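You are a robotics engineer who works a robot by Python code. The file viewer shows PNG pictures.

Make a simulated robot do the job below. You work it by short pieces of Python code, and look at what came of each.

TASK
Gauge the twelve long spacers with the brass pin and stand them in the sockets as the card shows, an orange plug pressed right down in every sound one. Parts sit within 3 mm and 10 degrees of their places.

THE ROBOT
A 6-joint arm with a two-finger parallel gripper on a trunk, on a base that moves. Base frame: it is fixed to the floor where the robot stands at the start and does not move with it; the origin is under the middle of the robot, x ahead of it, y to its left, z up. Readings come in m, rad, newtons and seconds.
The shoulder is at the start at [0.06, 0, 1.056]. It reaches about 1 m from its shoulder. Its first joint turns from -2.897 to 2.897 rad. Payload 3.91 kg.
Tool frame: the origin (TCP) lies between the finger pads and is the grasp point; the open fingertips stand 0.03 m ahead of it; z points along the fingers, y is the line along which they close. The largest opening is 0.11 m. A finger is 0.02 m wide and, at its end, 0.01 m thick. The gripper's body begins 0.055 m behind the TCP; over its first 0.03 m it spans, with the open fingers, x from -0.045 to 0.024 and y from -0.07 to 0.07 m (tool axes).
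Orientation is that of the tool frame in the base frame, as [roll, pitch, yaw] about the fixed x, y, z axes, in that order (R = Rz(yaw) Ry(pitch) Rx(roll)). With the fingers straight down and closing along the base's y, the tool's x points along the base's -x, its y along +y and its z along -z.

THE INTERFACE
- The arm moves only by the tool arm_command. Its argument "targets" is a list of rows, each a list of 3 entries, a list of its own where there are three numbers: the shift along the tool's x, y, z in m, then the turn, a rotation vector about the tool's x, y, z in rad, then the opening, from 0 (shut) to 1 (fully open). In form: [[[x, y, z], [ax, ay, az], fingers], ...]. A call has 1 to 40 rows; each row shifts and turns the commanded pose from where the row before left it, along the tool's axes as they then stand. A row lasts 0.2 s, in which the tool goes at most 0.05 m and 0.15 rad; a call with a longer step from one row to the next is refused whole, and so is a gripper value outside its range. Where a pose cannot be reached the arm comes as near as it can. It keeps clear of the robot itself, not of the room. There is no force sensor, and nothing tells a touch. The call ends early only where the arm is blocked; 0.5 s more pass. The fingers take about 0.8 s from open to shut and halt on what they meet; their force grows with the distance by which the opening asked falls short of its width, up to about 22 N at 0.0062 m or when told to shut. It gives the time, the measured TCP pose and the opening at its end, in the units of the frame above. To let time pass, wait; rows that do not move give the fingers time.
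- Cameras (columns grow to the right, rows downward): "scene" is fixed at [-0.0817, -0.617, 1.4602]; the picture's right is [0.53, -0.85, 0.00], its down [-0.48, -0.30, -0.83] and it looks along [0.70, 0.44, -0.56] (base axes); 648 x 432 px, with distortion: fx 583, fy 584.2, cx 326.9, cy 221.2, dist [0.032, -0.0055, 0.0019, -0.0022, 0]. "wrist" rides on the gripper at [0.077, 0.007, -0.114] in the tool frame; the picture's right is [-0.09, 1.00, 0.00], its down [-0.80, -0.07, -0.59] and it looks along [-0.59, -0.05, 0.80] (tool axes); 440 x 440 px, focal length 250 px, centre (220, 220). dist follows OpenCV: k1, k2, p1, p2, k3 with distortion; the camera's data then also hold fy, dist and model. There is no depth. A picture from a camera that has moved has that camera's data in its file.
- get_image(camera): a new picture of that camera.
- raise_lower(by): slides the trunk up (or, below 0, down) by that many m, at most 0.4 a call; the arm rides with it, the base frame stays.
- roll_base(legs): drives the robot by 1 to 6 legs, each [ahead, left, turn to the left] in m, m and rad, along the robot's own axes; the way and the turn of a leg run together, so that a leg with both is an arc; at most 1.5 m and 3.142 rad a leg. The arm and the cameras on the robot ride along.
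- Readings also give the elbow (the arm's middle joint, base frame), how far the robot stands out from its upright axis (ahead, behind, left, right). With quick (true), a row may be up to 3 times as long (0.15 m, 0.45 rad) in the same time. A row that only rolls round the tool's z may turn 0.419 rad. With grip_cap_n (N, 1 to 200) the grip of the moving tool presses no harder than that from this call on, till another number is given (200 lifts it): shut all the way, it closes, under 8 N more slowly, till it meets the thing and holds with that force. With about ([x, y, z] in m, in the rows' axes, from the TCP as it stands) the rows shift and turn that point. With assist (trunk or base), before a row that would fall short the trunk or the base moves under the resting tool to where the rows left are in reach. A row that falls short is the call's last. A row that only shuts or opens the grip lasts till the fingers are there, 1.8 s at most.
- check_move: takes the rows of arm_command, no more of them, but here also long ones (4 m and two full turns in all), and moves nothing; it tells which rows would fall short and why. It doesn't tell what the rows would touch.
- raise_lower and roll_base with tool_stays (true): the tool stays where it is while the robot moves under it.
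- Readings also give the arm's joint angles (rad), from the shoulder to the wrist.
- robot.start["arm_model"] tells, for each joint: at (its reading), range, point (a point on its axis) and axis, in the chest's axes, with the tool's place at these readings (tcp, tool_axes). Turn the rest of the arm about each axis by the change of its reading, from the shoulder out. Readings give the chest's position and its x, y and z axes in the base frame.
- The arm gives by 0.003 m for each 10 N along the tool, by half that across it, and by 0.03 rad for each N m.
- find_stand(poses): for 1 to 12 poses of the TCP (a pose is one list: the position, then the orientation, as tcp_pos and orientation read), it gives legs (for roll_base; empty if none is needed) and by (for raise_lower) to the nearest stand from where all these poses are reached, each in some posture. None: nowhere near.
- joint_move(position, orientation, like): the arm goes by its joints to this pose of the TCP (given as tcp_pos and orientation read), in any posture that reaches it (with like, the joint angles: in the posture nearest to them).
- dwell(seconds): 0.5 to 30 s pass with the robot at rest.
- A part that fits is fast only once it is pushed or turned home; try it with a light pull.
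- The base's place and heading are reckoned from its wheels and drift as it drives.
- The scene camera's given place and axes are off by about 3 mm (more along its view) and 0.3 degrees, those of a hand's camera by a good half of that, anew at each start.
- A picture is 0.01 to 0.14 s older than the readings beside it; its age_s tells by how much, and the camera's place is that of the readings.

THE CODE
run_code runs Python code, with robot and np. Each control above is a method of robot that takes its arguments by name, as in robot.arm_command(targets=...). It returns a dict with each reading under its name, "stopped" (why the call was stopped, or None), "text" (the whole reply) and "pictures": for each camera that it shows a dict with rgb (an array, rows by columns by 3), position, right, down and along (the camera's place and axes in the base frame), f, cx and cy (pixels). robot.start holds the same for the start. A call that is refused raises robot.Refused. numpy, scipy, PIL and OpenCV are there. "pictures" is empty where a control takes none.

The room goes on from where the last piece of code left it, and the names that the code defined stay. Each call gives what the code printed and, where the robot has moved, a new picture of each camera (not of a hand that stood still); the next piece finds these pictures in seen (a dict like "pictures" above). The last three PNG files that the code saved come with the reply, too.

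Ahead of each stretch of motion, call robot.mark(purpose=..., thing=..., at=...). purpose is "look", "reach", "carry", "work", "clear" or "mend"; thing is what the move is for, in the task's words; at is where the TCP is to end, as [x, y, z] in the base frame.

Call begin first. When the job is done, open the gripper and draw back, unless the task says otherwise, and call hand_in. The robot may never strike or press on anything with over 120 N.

Request:
begin()

```text
The code runs in /workdir/runs/start0.
t: 0.0
tcp_pos: [0.4655, 0.1927, 1.1238]
orientation: [3.14, -0.001, 3.14]
width: 0.1101
joint angles: [-0.59, 0.374, 0.0, 1.473, 0.0, 1.295, 0.59]
elbow: [0.1514, 0.062, 1.4745]
trunk travel left (down, up): [-0.471, 0.069]
robot x, y, heading: [0.0036, 0.0029, -0.003]
stands out: [0.515, 0.28, 0.3, 0.28]
chest position: [-0.0004, -0.0, 1.0574]
chest axes: [[1.0, 0.0, -0.0006], [0.0, 1.0, -0.0006], [0.0006, 0.0006, 1.0]]
at 0 s; pictures: scene, wrist
```

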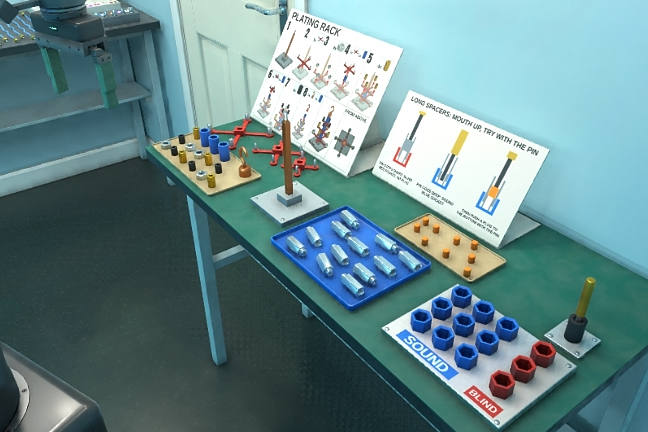

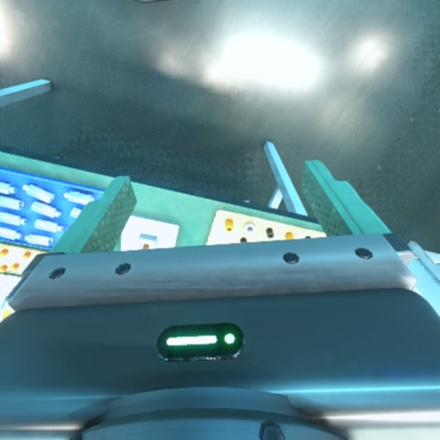

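```python
import numpy as np, cv2, json
from PIL import Image
s=robot.start
print(s.keys())
print(s['text'] if 'text' in s else '')
print(s['arm_model'])
for k,v in s['pictures'].items():
    print(k,{a:b for a,b in v.items() if a!='rgb'})
im=s['pictures']['scene']['rgb']
def crop(im,x0,y0,x1,y1,k,name):
    c=im[y0:y1,x0:x1]
    c=cv2.resize(c,None,fx=k,fy=k,interpolation=cv2.INTER_CUBIC)
    Image.fromarray(c).save(name)
crop(im,365,80,560,255,6,'card.png')
crop(im,260,190,520,320,5,'tray.png')
crop(im,370,260,620,432,5,'sock.png')
```

```text
dict_keys(['stopped', 'text', 't', 'tcp_pos', 'orientation', 'width', 'joint angles', 'elbow', 'trunk travel left (down, up)', 'robot x, y, heading', 'stands out', 'chest position', 'chest axes', 'pictures', 'arm_model'])
t: 0.0
tcp_pos: [0.4655, 0.1927, 1.1238]
orientation: [3.14, -0.001, 3.14]
width: 0.1101
joint angles: [-0.59, 0.374, 0.0, 1.473, 0.0, 1.295, 0.59]
elbow: [0.1514, 0.062, 1.4745]
trunk travel left (down, up): [-0.471, 0.069]
robot x, y, heading: [0.0036, 0.0029, -0.003]
stands out: [0.515, 0.28, 0.3, 0.28]
chest position: [-0.0004, -0.0, 1.0574]
chest axes: [[1.0, 0.0, -0.0006], [0.0, 1.0, -0.0006], [0.0006, 0.0006, 1.0]]
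{'at': [-0.59044, 0.37385, 0.0, 1.47323, 0.0, 1.29451, 0.59044], 'range': [[-2.86234, 2.86234], [-1.46608, 2.05949], [0.0, 0.0], [0.03491, 2.6529], [-2.86234, 2.86234], [-2.00713, 2.00713], [-3.00197, 3.00197]], 'point': [[0.0594, -0.0006, -0.1798], [0.0593, -0.0007, 0.0002], [0.0984, 0.0255, 0.1203], [0.1509, 0.0606, 0.4188], [0.2317, 0.1147, 0.3394], [0.4636, 0.1918, 0.2727], [0.4636, 0.1919, 0.2027]], 'axis': [[0.0006, 0.0006, -1.0], [-0.5568, 0.8307, 0.0002], [0.0, 0.0, 0.0], [-0.5568, 0.8307, 0.0002], [0.7993, 0.5358, -0.272], [-0.5568, 0.8306, 0.0001], [0.0006, 0.0005, -1.0]], 'slides': [False, False, False, False, False, False, False], 'tcp': [0.4637, 0.1919, 0.0677], 'tool_axes': [[-1.0, 0.0, -0.0006], [0.0, 1.0, 0.0005], [0.0006, 0.0005, -1.0]]}
scene {'position': array([-0.0817, -0.617 ,  1.4602]), 'right': array([ 0.5322, -0.8466,  0.    ]), 'down': array([-0.4783, -0.3006, -0.8251]), 'along': array([ 0.6986,  0.4391, -0.5649]), 'f': 583.0, 'cx': 326.9, 'cy': 221.2, 'fy': 584.2, 'dist': array([ 0.032 , -0.0055,  0.0019, -0.0022,  0.    ]), 'model': 'radial', 'age_s': 0.13}
wrist {'position': array([0.388 , 0.2003, 1.2378]), 'right': array([ 0.0892,  0.996 , -0.0013]), 'down': array([ 0.8012, -0.071 ,  0.5942]), 'along': array([ 0.5918, -0.054 , -0.8043]), 'f': 250.1, 'cx': 220.0, 'cy': 220.0, 'age_s': 0.135}
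at 0 s; pictures: card.png, tray.png, sock.png
```

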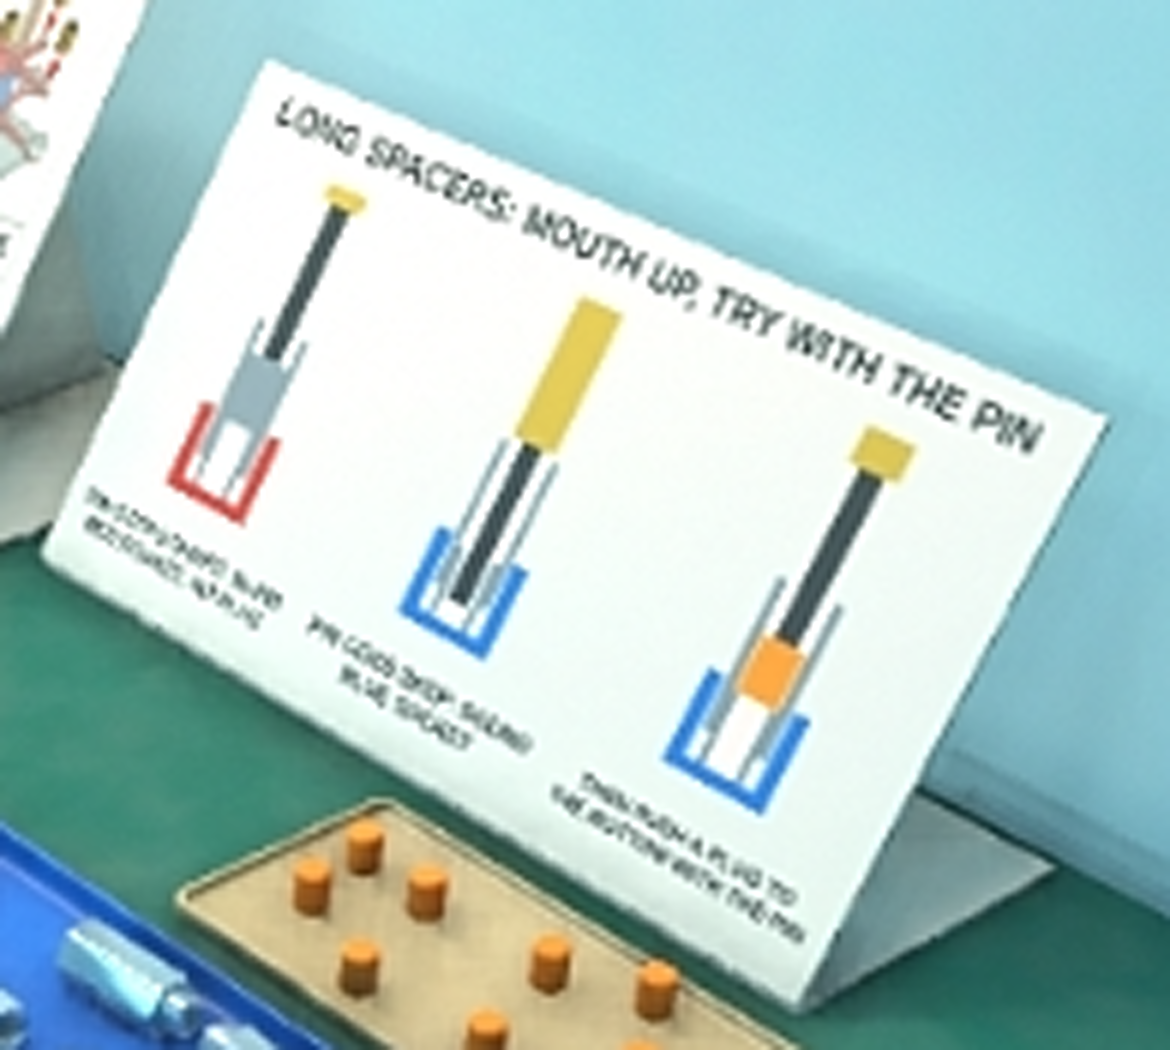

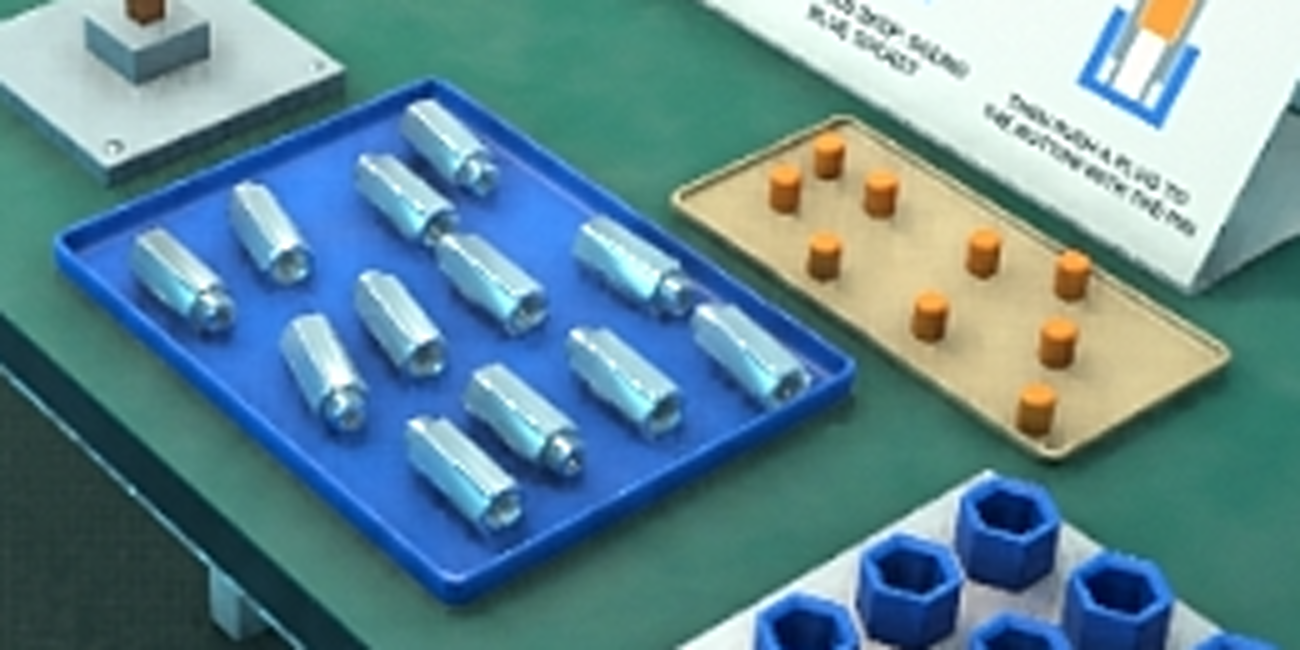

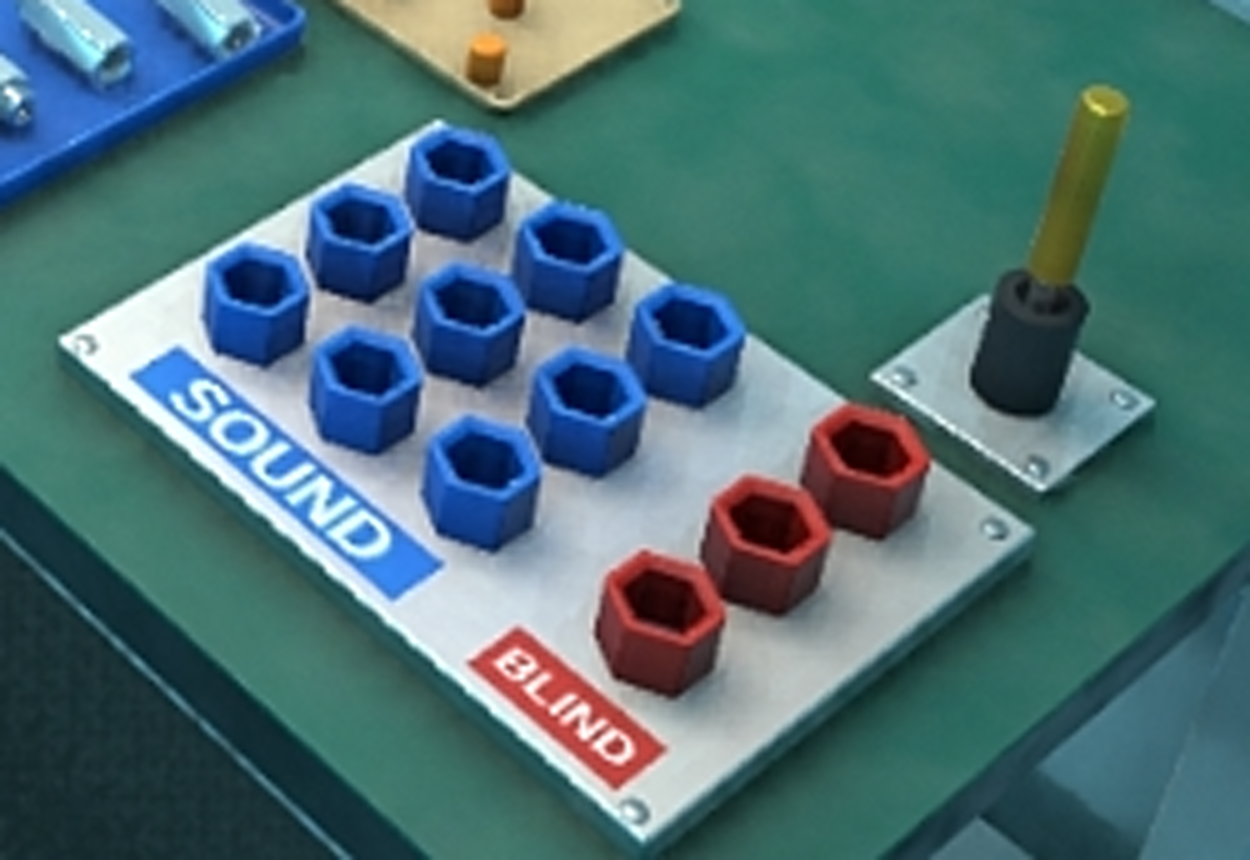

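```python
import time
from scipy.spatial.transform import Rotation as Rot
def grab(cam,n=8):
    acc=None
    for i in range(n):
        r=robot.get_image(camera=cam)
        p=r['pictures'][cam]
        acc=p['rgb'].astype(np.float32) if acc is None else acc+p['rgb']
    p=dict(p); p['rgb']=np.clip(acc/n+0.5,0,255).astype(np.uint8); p['f32']=acc/n
    return p
t0=time.time()
a=robot.get_image(camera='scene'); b=robot.get_image(camera='scene')
print(a.keys(), a['text'], time.time()-t0)
print(np.abs(a['pictures']['scene']['rgb'].astype(int)-b['pictures']['scene']['rgb']).mean())
S0=grab('scene',8); W0=grab('wrist',8)
def ray(p,u,v):
    fy=p.get('fy',p['f'])
    if 'dist' in p:
        K=np.array([[p['f'],0,p['cx']],[0,fy,p['cy']],[0,0,1]])
        x,y=cv2.undistortPoints(np.array([[[u,v]]],float),K,np.array(p['dist'],float))[0,0]
    else:
        x,y=(u-p['cx'])/p['f'],(v-p['cy'])/fy
    d=x*np.array(p['right'])+y*np.array(p['down'])+np.array(p['along'])
    return np.array(p['position'],float),d/np.linalg.norm(d)
def onz(p,u,v,z):
    o,d=ray(p,u,v); return o+d*(z-o[2])/d[2]
def proj(p,X):
    X=np.atleast_2d(X)-p['position']
    c=np.stack([X@p['right'],X@p['down'],X@p['along']],1)
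    x=c[:,0]/c[:,2]; y=c[:,1]/c[:,2]
    if 'dist' in p:
        k1,k2,p1,p2,k3=p['dist']; r2=x*x+y*y; k=1+k1*r2+k2*r2**2+k3*r2**3
        x,y=x*k+2*p1*x*y+p2*(r2+2*x*x), y*k+p1*(r2+2*y*y)+2*p2*x*y
    return np.stack([p['f']*x+p['cx'],p.get('fy',p['f'])*y+p['cy']],1)
def tri(obs):
    A=np.zeros((3,3));b=np.zeros(3);R=[]
    for p,u,v in obs:
        o,d=ray(p,u,v);M=np.eye(3)-np.outer(d,d);A+=M;b+=M@o;R.append((o,M))
    X=np.linalg.solve(A,b)
    return X,[np.linalg.norm(M@(X-o)) for o,M in R]
def zoom(p,x0,y0,x1,y1,k,name,grid=10,pts=None,lines=None,gain=None):
    im=p['rgb'] if isinstance(p,dict) else p
    x0=max(0,int(x0));y0=max(0,int(y0));x1=min(im.shape[1],int(x1));y1=min(im.shape[0],int(y1))
    c=im[y0:y1,x0:x1]
    if gain: c=(255*(c/255.)**gain).astype(np.uint8)
    c=cv2.resize(c,None,fx=k,fy=k,interpolation=cv2.INTER_CUBIC).copy()
    T=lambda q:(int(round(((q[0]-x0)+.5)*k-.5)),int(round(((q[1]-y0)+.5)*k-.5)))
    if grid:
        for x in range(-(-x0//grid)*grid,x1,grid):
            X=T((x,0))[0]; cv2.line(c,(X,0),(X,8),(255,255,0),1); cv2.putText(c,str(x),(X-12,20),0,.38,(255,255,0),1)
        for y in range(-(-y0//grid)*grid,y1,grid):
            Y=T((0,y))[1]; cv2.line(c,(0,Y),(8,Y),(255,255,0),1); cv2.putText(c,str(y),(10,Y+4),0,.38,(255,255,0),1)
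    if pts is not None:
        for q in pts: cv2.drawMarker(c,T(q),(255,0,255),cv2.MARKER_CROSS,7,1)
    if lines is not None:
        for L in lines:
            for a,b in zip(L[:-1],L[1:]): cv2.line(c,T(a),T(b),(255,0,255),1,cv2.LINE_AA)
    if name: Image.fromarray(c).save(name)
    return c
zoom(W0,0,140,180,320,6,'w.png')
zoom(W0,160,140,340,260,6,'w2.png')
zoom(S0,130,100,350,260,6,'s.png')
```

```text
dict_keys(['stopped', 'text', 'taken', 'pictures']) taken 2.8671822547912598
0.8177226223136717
at 0 s; pictures: w.png, w2.png, s.png
```

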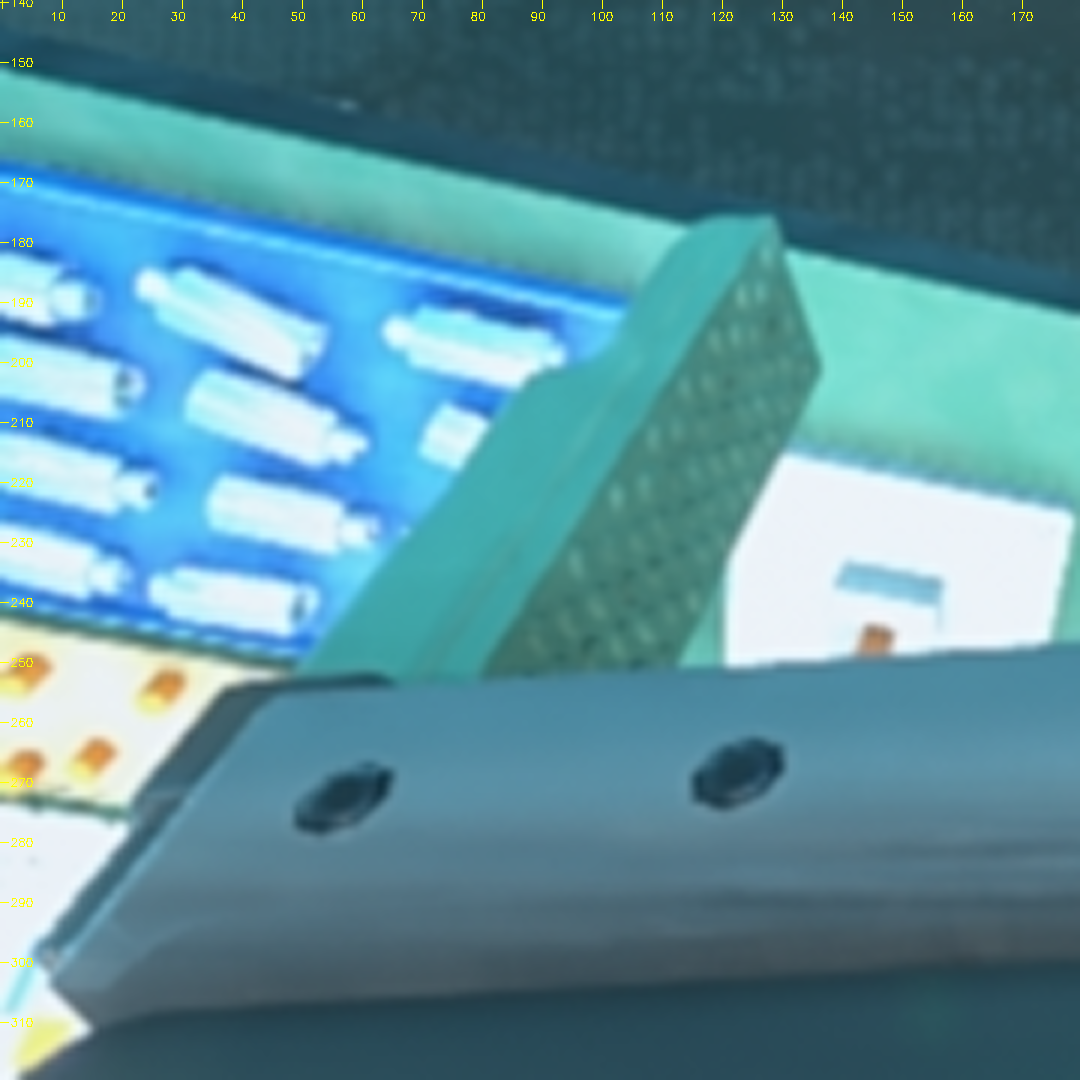

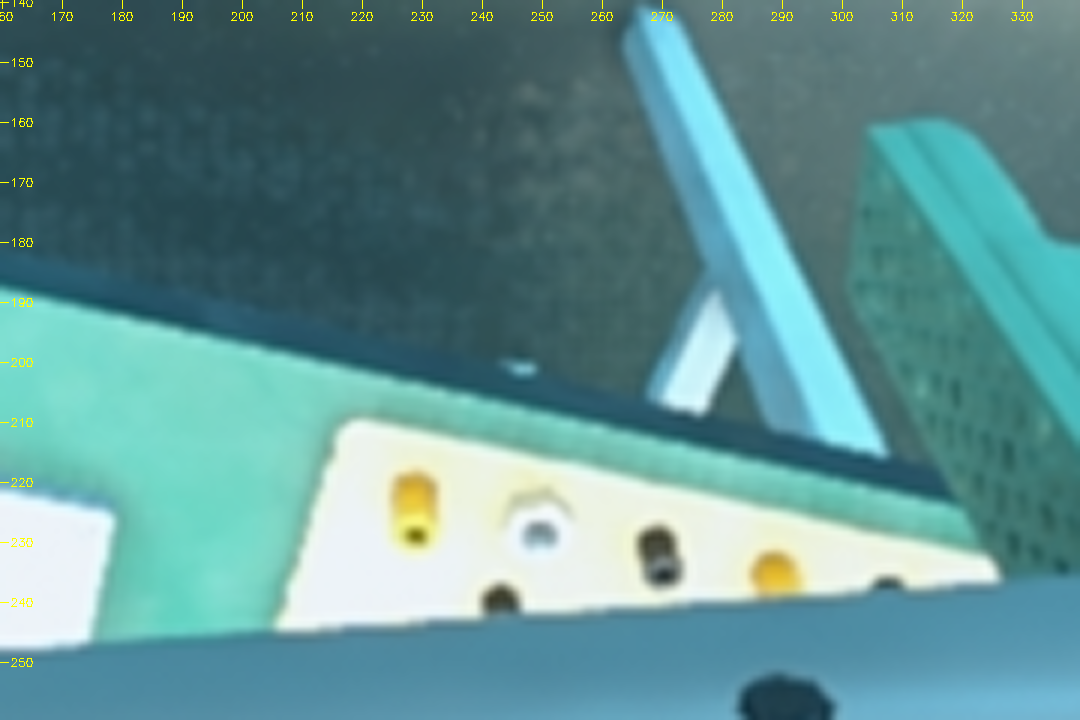

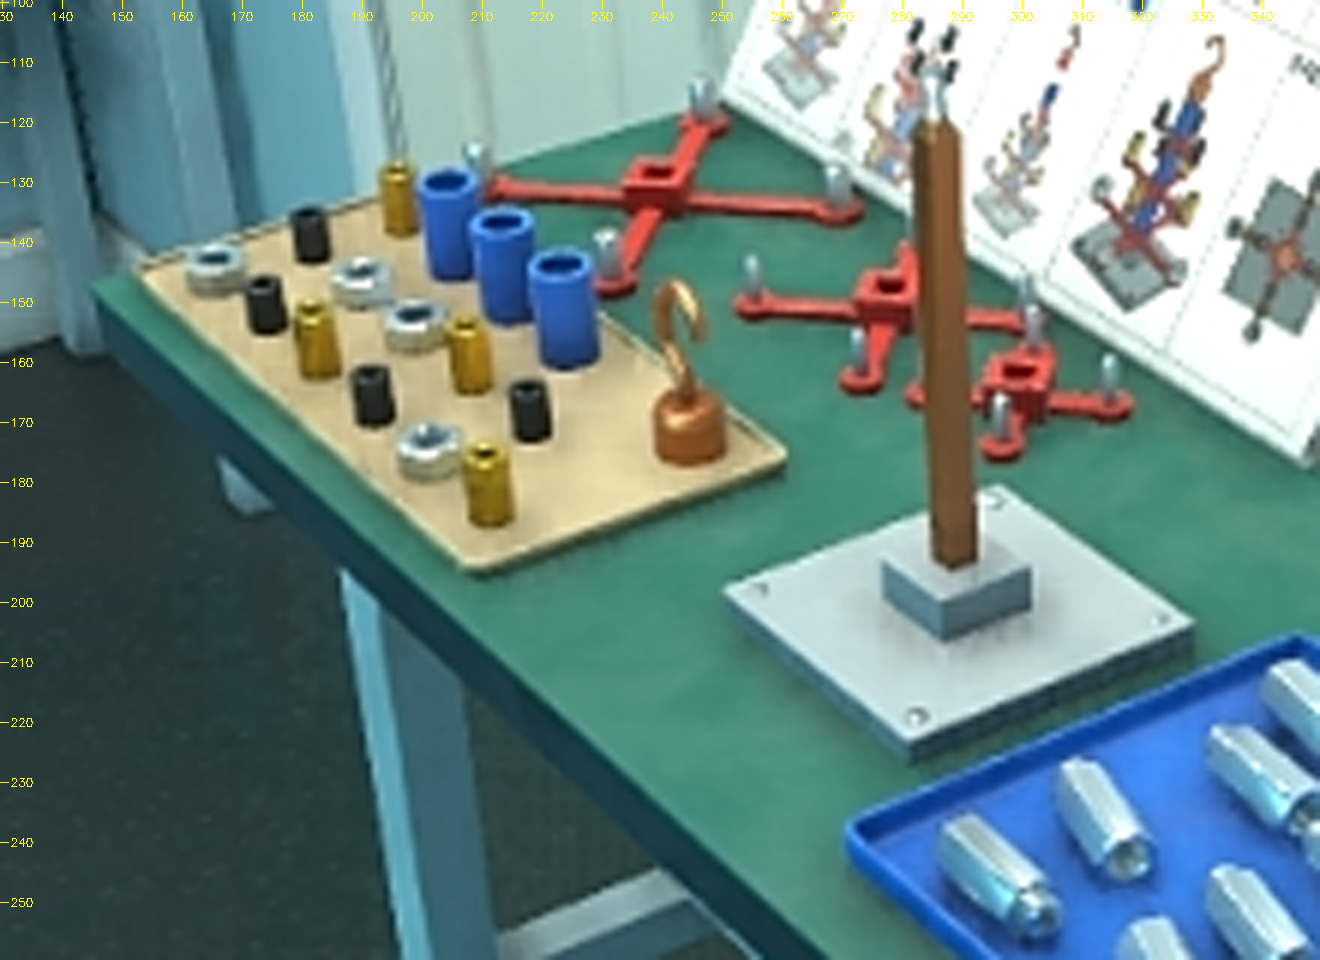

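```python
for n,a,b in [('traycorner',(208.5,194.5),(217,210)),('plate',(250.3,197.7),(178.8,225)),('brass',(210.5,175),(229,228.8)),('ring',(201,172.5),(249.5,228.5)),('blk',(191.5,161.7),(270,234.5)),
  ('plug',(417,224.5),(25,256)),('plug2',(425.7,218),(14.5,267.5))]:
    print(n,tri([(S0,*a),(W0,*b)]))
```

```text
traycorner (array([0.68582919, 0.16641518, 0.79832775]), [np.float64(0.0011388548292636854), np.float64(0.0011388548292638012)])
plate (array([0.71735466, 0.07844801, 0.80166535]), [np.float64(0.002343078036932155), np.float64(0.0023430780369322313)])
brass (array([0.72103094, 0.18883566, 0.821815  ]), [np.float64(0.0017302514635048256), np.float64(0.0017302514635047172)])
ring (array([0.73671659, 0.23336478, 0.80667514]), [np.float64(0.002144162954318867), np.float64(0.0021441629543187063)])
blk (array([0.75399594, 0.27764379, 0.81258942]), [np.float64(0.002971473568344882), np.float64(0.0029714735683446284)])
plug (array([ 0.75840111, -0.2822101 ,  0.83422014]), [np.float64(0.009150021637919177), np.float64(0.009150021637919255)])
plug2 (array([ 0.76650595, -0.29677218,  0.85435986]), [np.float64(0.004400502761691526), np.float64(0.004400502761691461)])
at 0 s; pictures: none, as the robot has not moved
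```

```python
def topview(p,z,x0,x1,y0,y1,res,name=None,step=0.05,gain=None,pts=None,lines=None):
    # up = +x, left = +y
    xs=np.arange(x1,x0,-res); ys=np.arange(y1,y0,-res)
    X,Y=np.meshgrid(xs,ys,indexing='ij')
    uv=proj(p,np.stack([X.ravel(),Y.ravel(),np.full(X.size,z)],1)).reshape(*X.shape,2).astype(np.float32)
    im=p['rgb']
    if gain: im=(255*(im/255.)**gain).astype(np.uint8)
    c=cv2.remap(im,uv[...,0],uv[...,1],cv2.INTER_CUBIC).copy()
    T=lambda q:(int(round((y1-q[1])/res)),int(round((x1-q[0])/res)))
    if step:
        for x in np.arange(np.ceil(x0/step)*step,x1,step):
            r=T((x,0))[1]; cv2.line(c,(0,r),(10,r),(255,255,0),1); cv2.putText(c,'%.2f'%x,(12,r+4),0,.4,(255,255,0),1)
            for y in np.arange(np.ceil(y0/step)*step,y1,step): cv2.circle(c,T((x,y)),1,(255,255,0),-1)
        for y in np.arange(np.ceil(y0/step)*step,y1,step):
            q=T((0,y))[0]; cv2.line(c,(q,0),(q,10),(255,255,0),1); cv2.putText(c,'%.2f'%y,(q-18,22),0,.4,(255,255,0),1)
    if pts is not None:
        for q in pts: cv2.drawMarker(c,T(q),(255,0,255),cv2.MARKER_CROSS,9,1)
    if lines is not None:
        for L in lines:
            for a,b in zip(L[:-1],L[1:]): cv2.line(c,T(a),T(b),(255,0,255),1,cv2.LINE_AA)
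    if name: Image.fromarray(c).save(name)
    return c
topview(S0,0.795,0.35,1.15,-0.75,0.45,0.001,'top.png')
topview(S0,0.805,0.5,0.95,-0.4,0.05,0.0004,'top2.png')
topview(S0,0.83,0.4,0.85,-0.72,-0.27,0.0004,'top3.png')
```

```text
at 0 s; pictures: top.png, top2.png, top3.png
```

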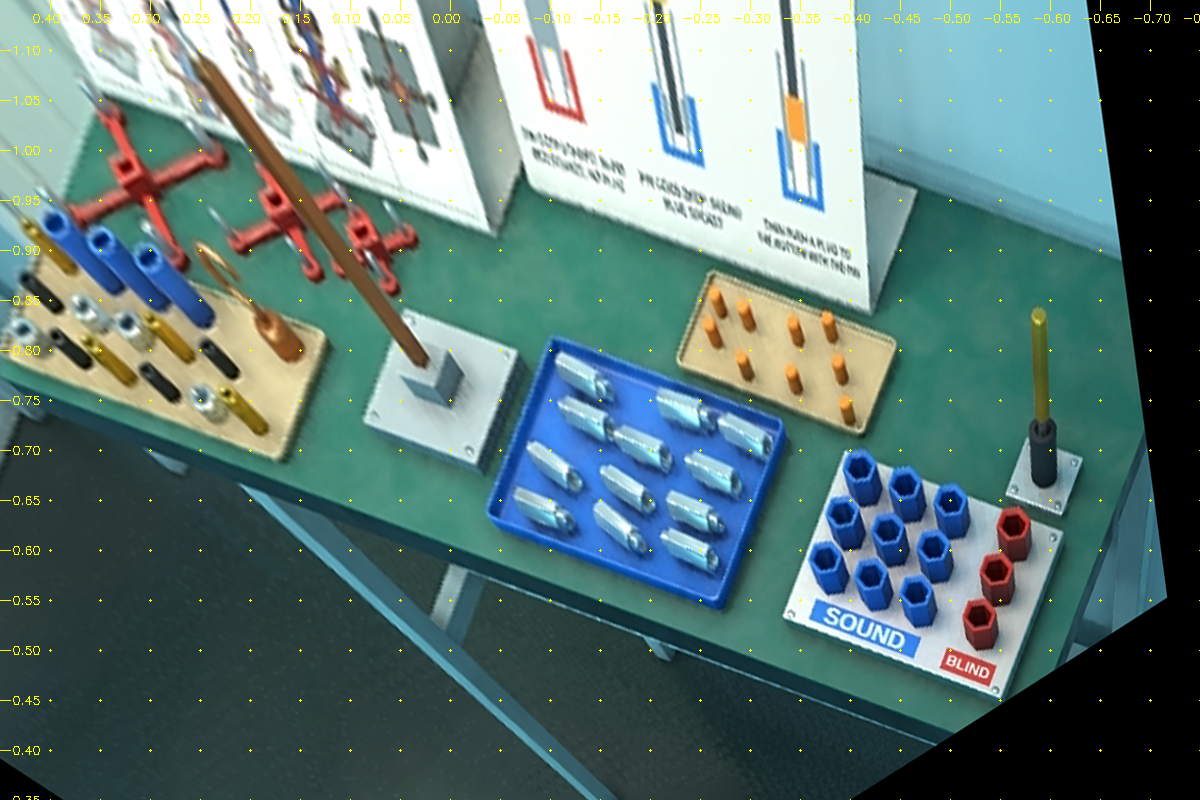

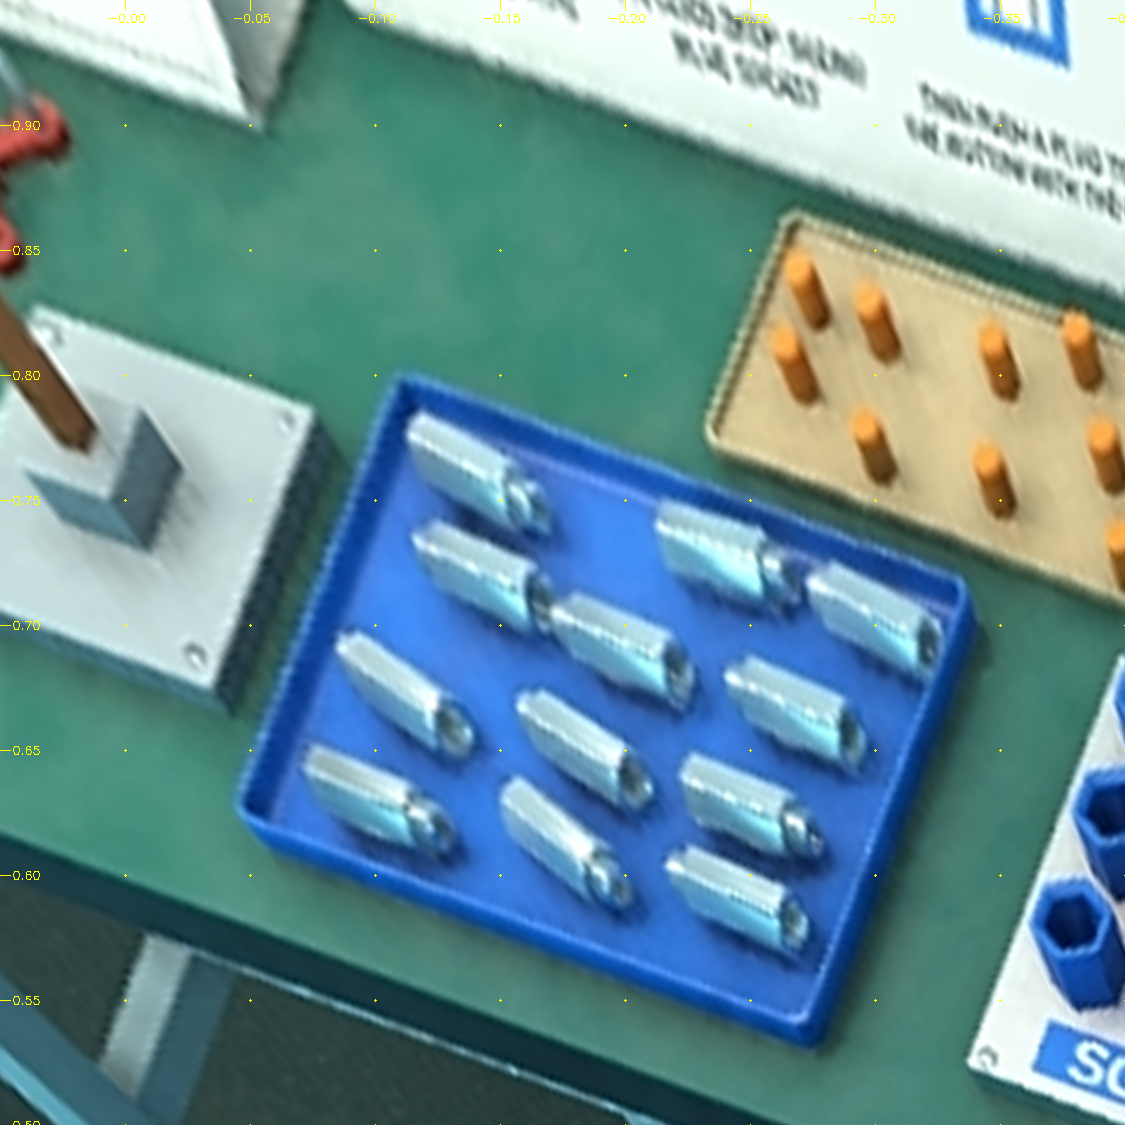

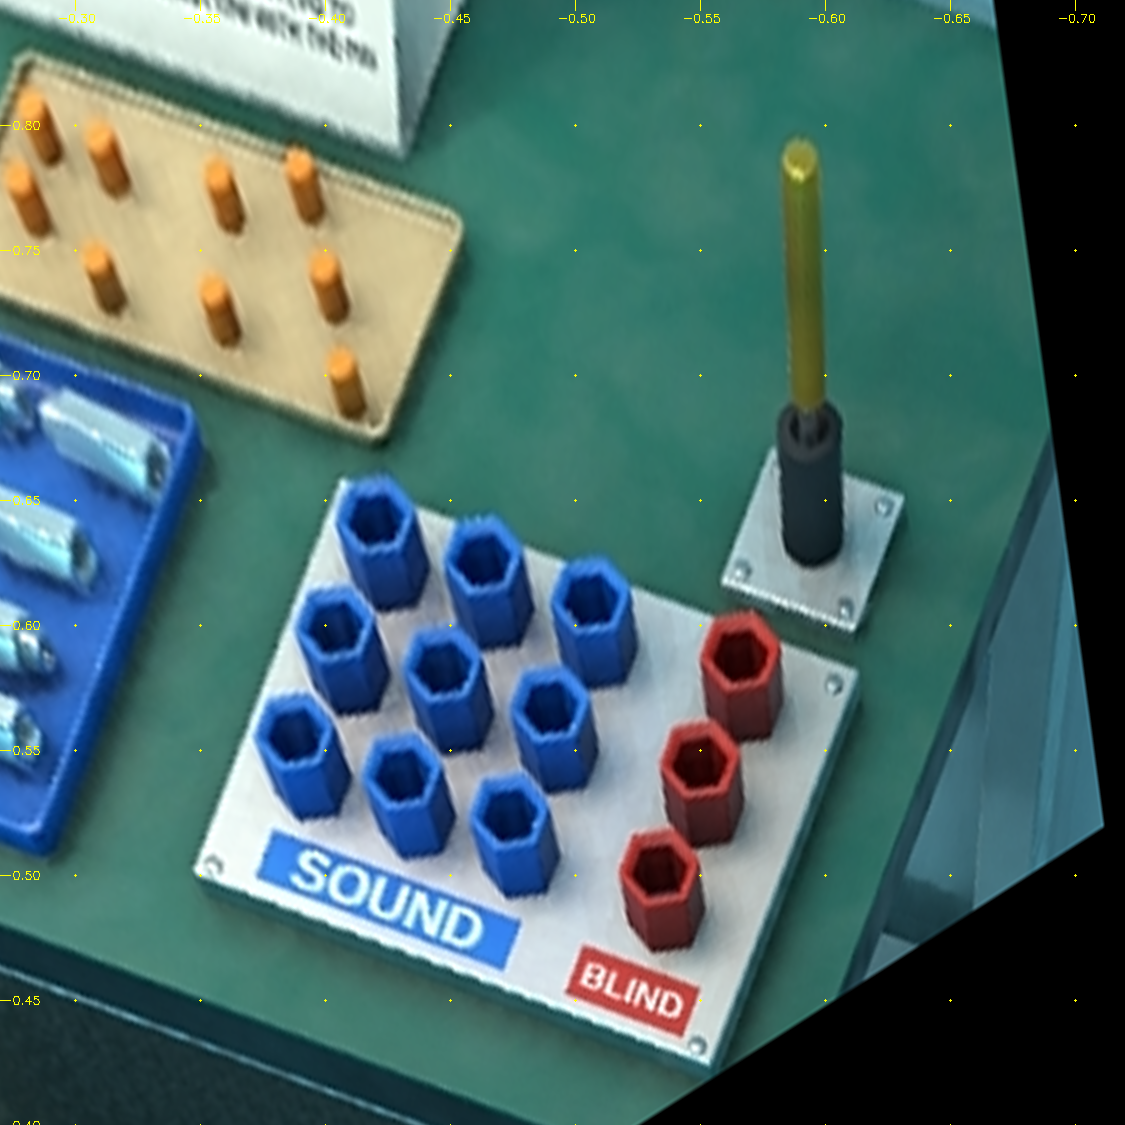

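```python
AM=robot.start['arm_model']
q0=np.array(AM['at']); PT=np.array(AM['point']); AX=np.array(AM['axis']); RNG=np.array(AM['range'])
T0=np.eye(4); T0[:3,:3]=Rot.from_matrix(np.array(AM['tool_axes']).T).as_matrix(); T0[:3,3]=AM['tcp']
JI=[0,1,3,4,5,6]
def rv(v): return Rot.from_rotvec(v).as_matrix()
def rodr(a,t):
    K=np.array([[0,-a[2],a[1]],[a[2],0,-a[0]],[-a[1],a[0],0]]); return np.eye(3)+np.sin(t)*K+(1-np.cos(t))*K@K
AXn=[a/np.linalg.norm(a) if np.linalg.norm(a)>0 else a for a in AX]
def fk(q,full=False):
    T=np.eye(4);ps=[];ax=[]
    for i in JI:
        ps.append(T[:3,:3]@PT[i]+T[:3,3]); ax.append(T[:3,:3]@AXn[i])
        R=rodr(AXn[i],q[i]-q0[i]);E=np.eye(4);E[:3,:3]=R;E[:3,3]=PT[i]-R@PT[i];T=T@E
    T=T@T0
    return (T,np.array(ps),np.array(ax)) if full else T
def ik(Tc,q,it=60):
    q=np.array(q,float)
    for _ in range(it):
        T,ps,ax=fk(q,True)
        e=np.r_[Tc[:3,3]-T[:3,3],Rot.from_matrix(Tc[:3,:3]@T[:3,:3].T).as_rotvec()]
        if np.linalg.norm(e)<1e-5: break
        J=np.vstack([np.cross(ax,T[:3,3]-ps).T,ax.T])
        d=J.T@np.linalg.solve(J@J.T+1e-5*np.eye(6),e)
        d*=min(1,0.3/np.abs(d).max()); q[JI]+=d
    return q,np.linalg.norm(e)
def mk(p,R):
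    T=np.eye(4);T[:3,:3]=R;T[:3,3]=p;return T
def Rz(a): return rodr([0,0,1],a)
print(np.round(fk(np.zeros(7),True)[1],4)); print(np.round(fk(np.zeros(7),True)[2],3)); print(np.round(fk(np.zeros(7)),3))
def height(p,base,top):
    o,d=ray(p,*top); t=((base[:2]-o[:2])@d[:2])/(d[:2]@d[:2]); X=o+t*d; return X
b=onz(S0,289,192.5,0.82); print('post',b,height(S0,b,(285.5,110)),height(S0,b,(286,120)))
for n,uv in dict(c1a=(373,172),c1b=(498.5,247.5),c1back=(540.5,224),c2a=(250,117),c2b=(347,177),e1=(145,148),e2=(268,260),e3=(370,348),e4=(465,430),r1=(560,425),r2=(647,352),bk1=(545,224),bk2=(647,280)).items(): print(n,onz(S0,*uv,0.792))
zoom(S0,0,0,170,130,6,'g.png')
zoom(S0,550,265,620,365,10,'pin.png')
```

```text
[[ 5.940e-02 -6.000e-04 -1.798e-01]
 [ 5.930e-02 -7.000e-04  2.000e-04]
 [ 9.100e-03 -1.000e-03  4.302e-01]
 [ 5.900e-02 -1.100e-03  5.453e-01]
 [ 5.900e-02 -6.640e-02  7.901e-01]
 [ 5.890e-02 -6.630e-02  8.601e-01]]
[[ 0.001  0.001 -1.   ]
 [-0.     1.     0.001]
 [-0.     1.     0.001]
 [-0.001 -0.001  1.   ]
 [ 0.     1.     0.001]
 [-0.001 -0.001  1.   ]]
[[ 1.    -0.    -0.001  0.059]
 [ 0.     1.    -0.001 -0.066]
 [ 0.001  0.001  1.     0.995]
 [ 0.     0.     0.     1.   ]]
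post [0.75768927 0.00428343 0.82      ] [0.75781732 0.00411034 1.00473609] [0.75788375 0.0040205  0.98405876]
c1a [ 0.97179107 -0.08089509  0.792     ]
c1b [ 0.84388922 -0.42081624  0.792     ]
c1back [ 0.9653972  -0.46645383  0.792     ]
c2a [1.05969799 0.34896479 0.792     ]
c2b [ 0.91992001 -0.04163213  0.792     ]
e1 [0.77660805 0.452948   0.792     ]
e2 [ 0.57957875 -0.07286217  0.792     ]
e3 [ 0.48841379 -0.33707761  0.792     ]
e4 [ 0.42803872 -0.51362246  0.792     ]
r1 [ 0.50373921 -0.61785726  0.792     ]
r2 [ 0.70747643 -0.69638739  0.792     ]
bk1 [ 0.97021102 -0.47406734  0.792     ]
bk2 [ 0.8908854  -0.67153349  0.792     ]
at 0 s; pictures: g.png, pin.png
```

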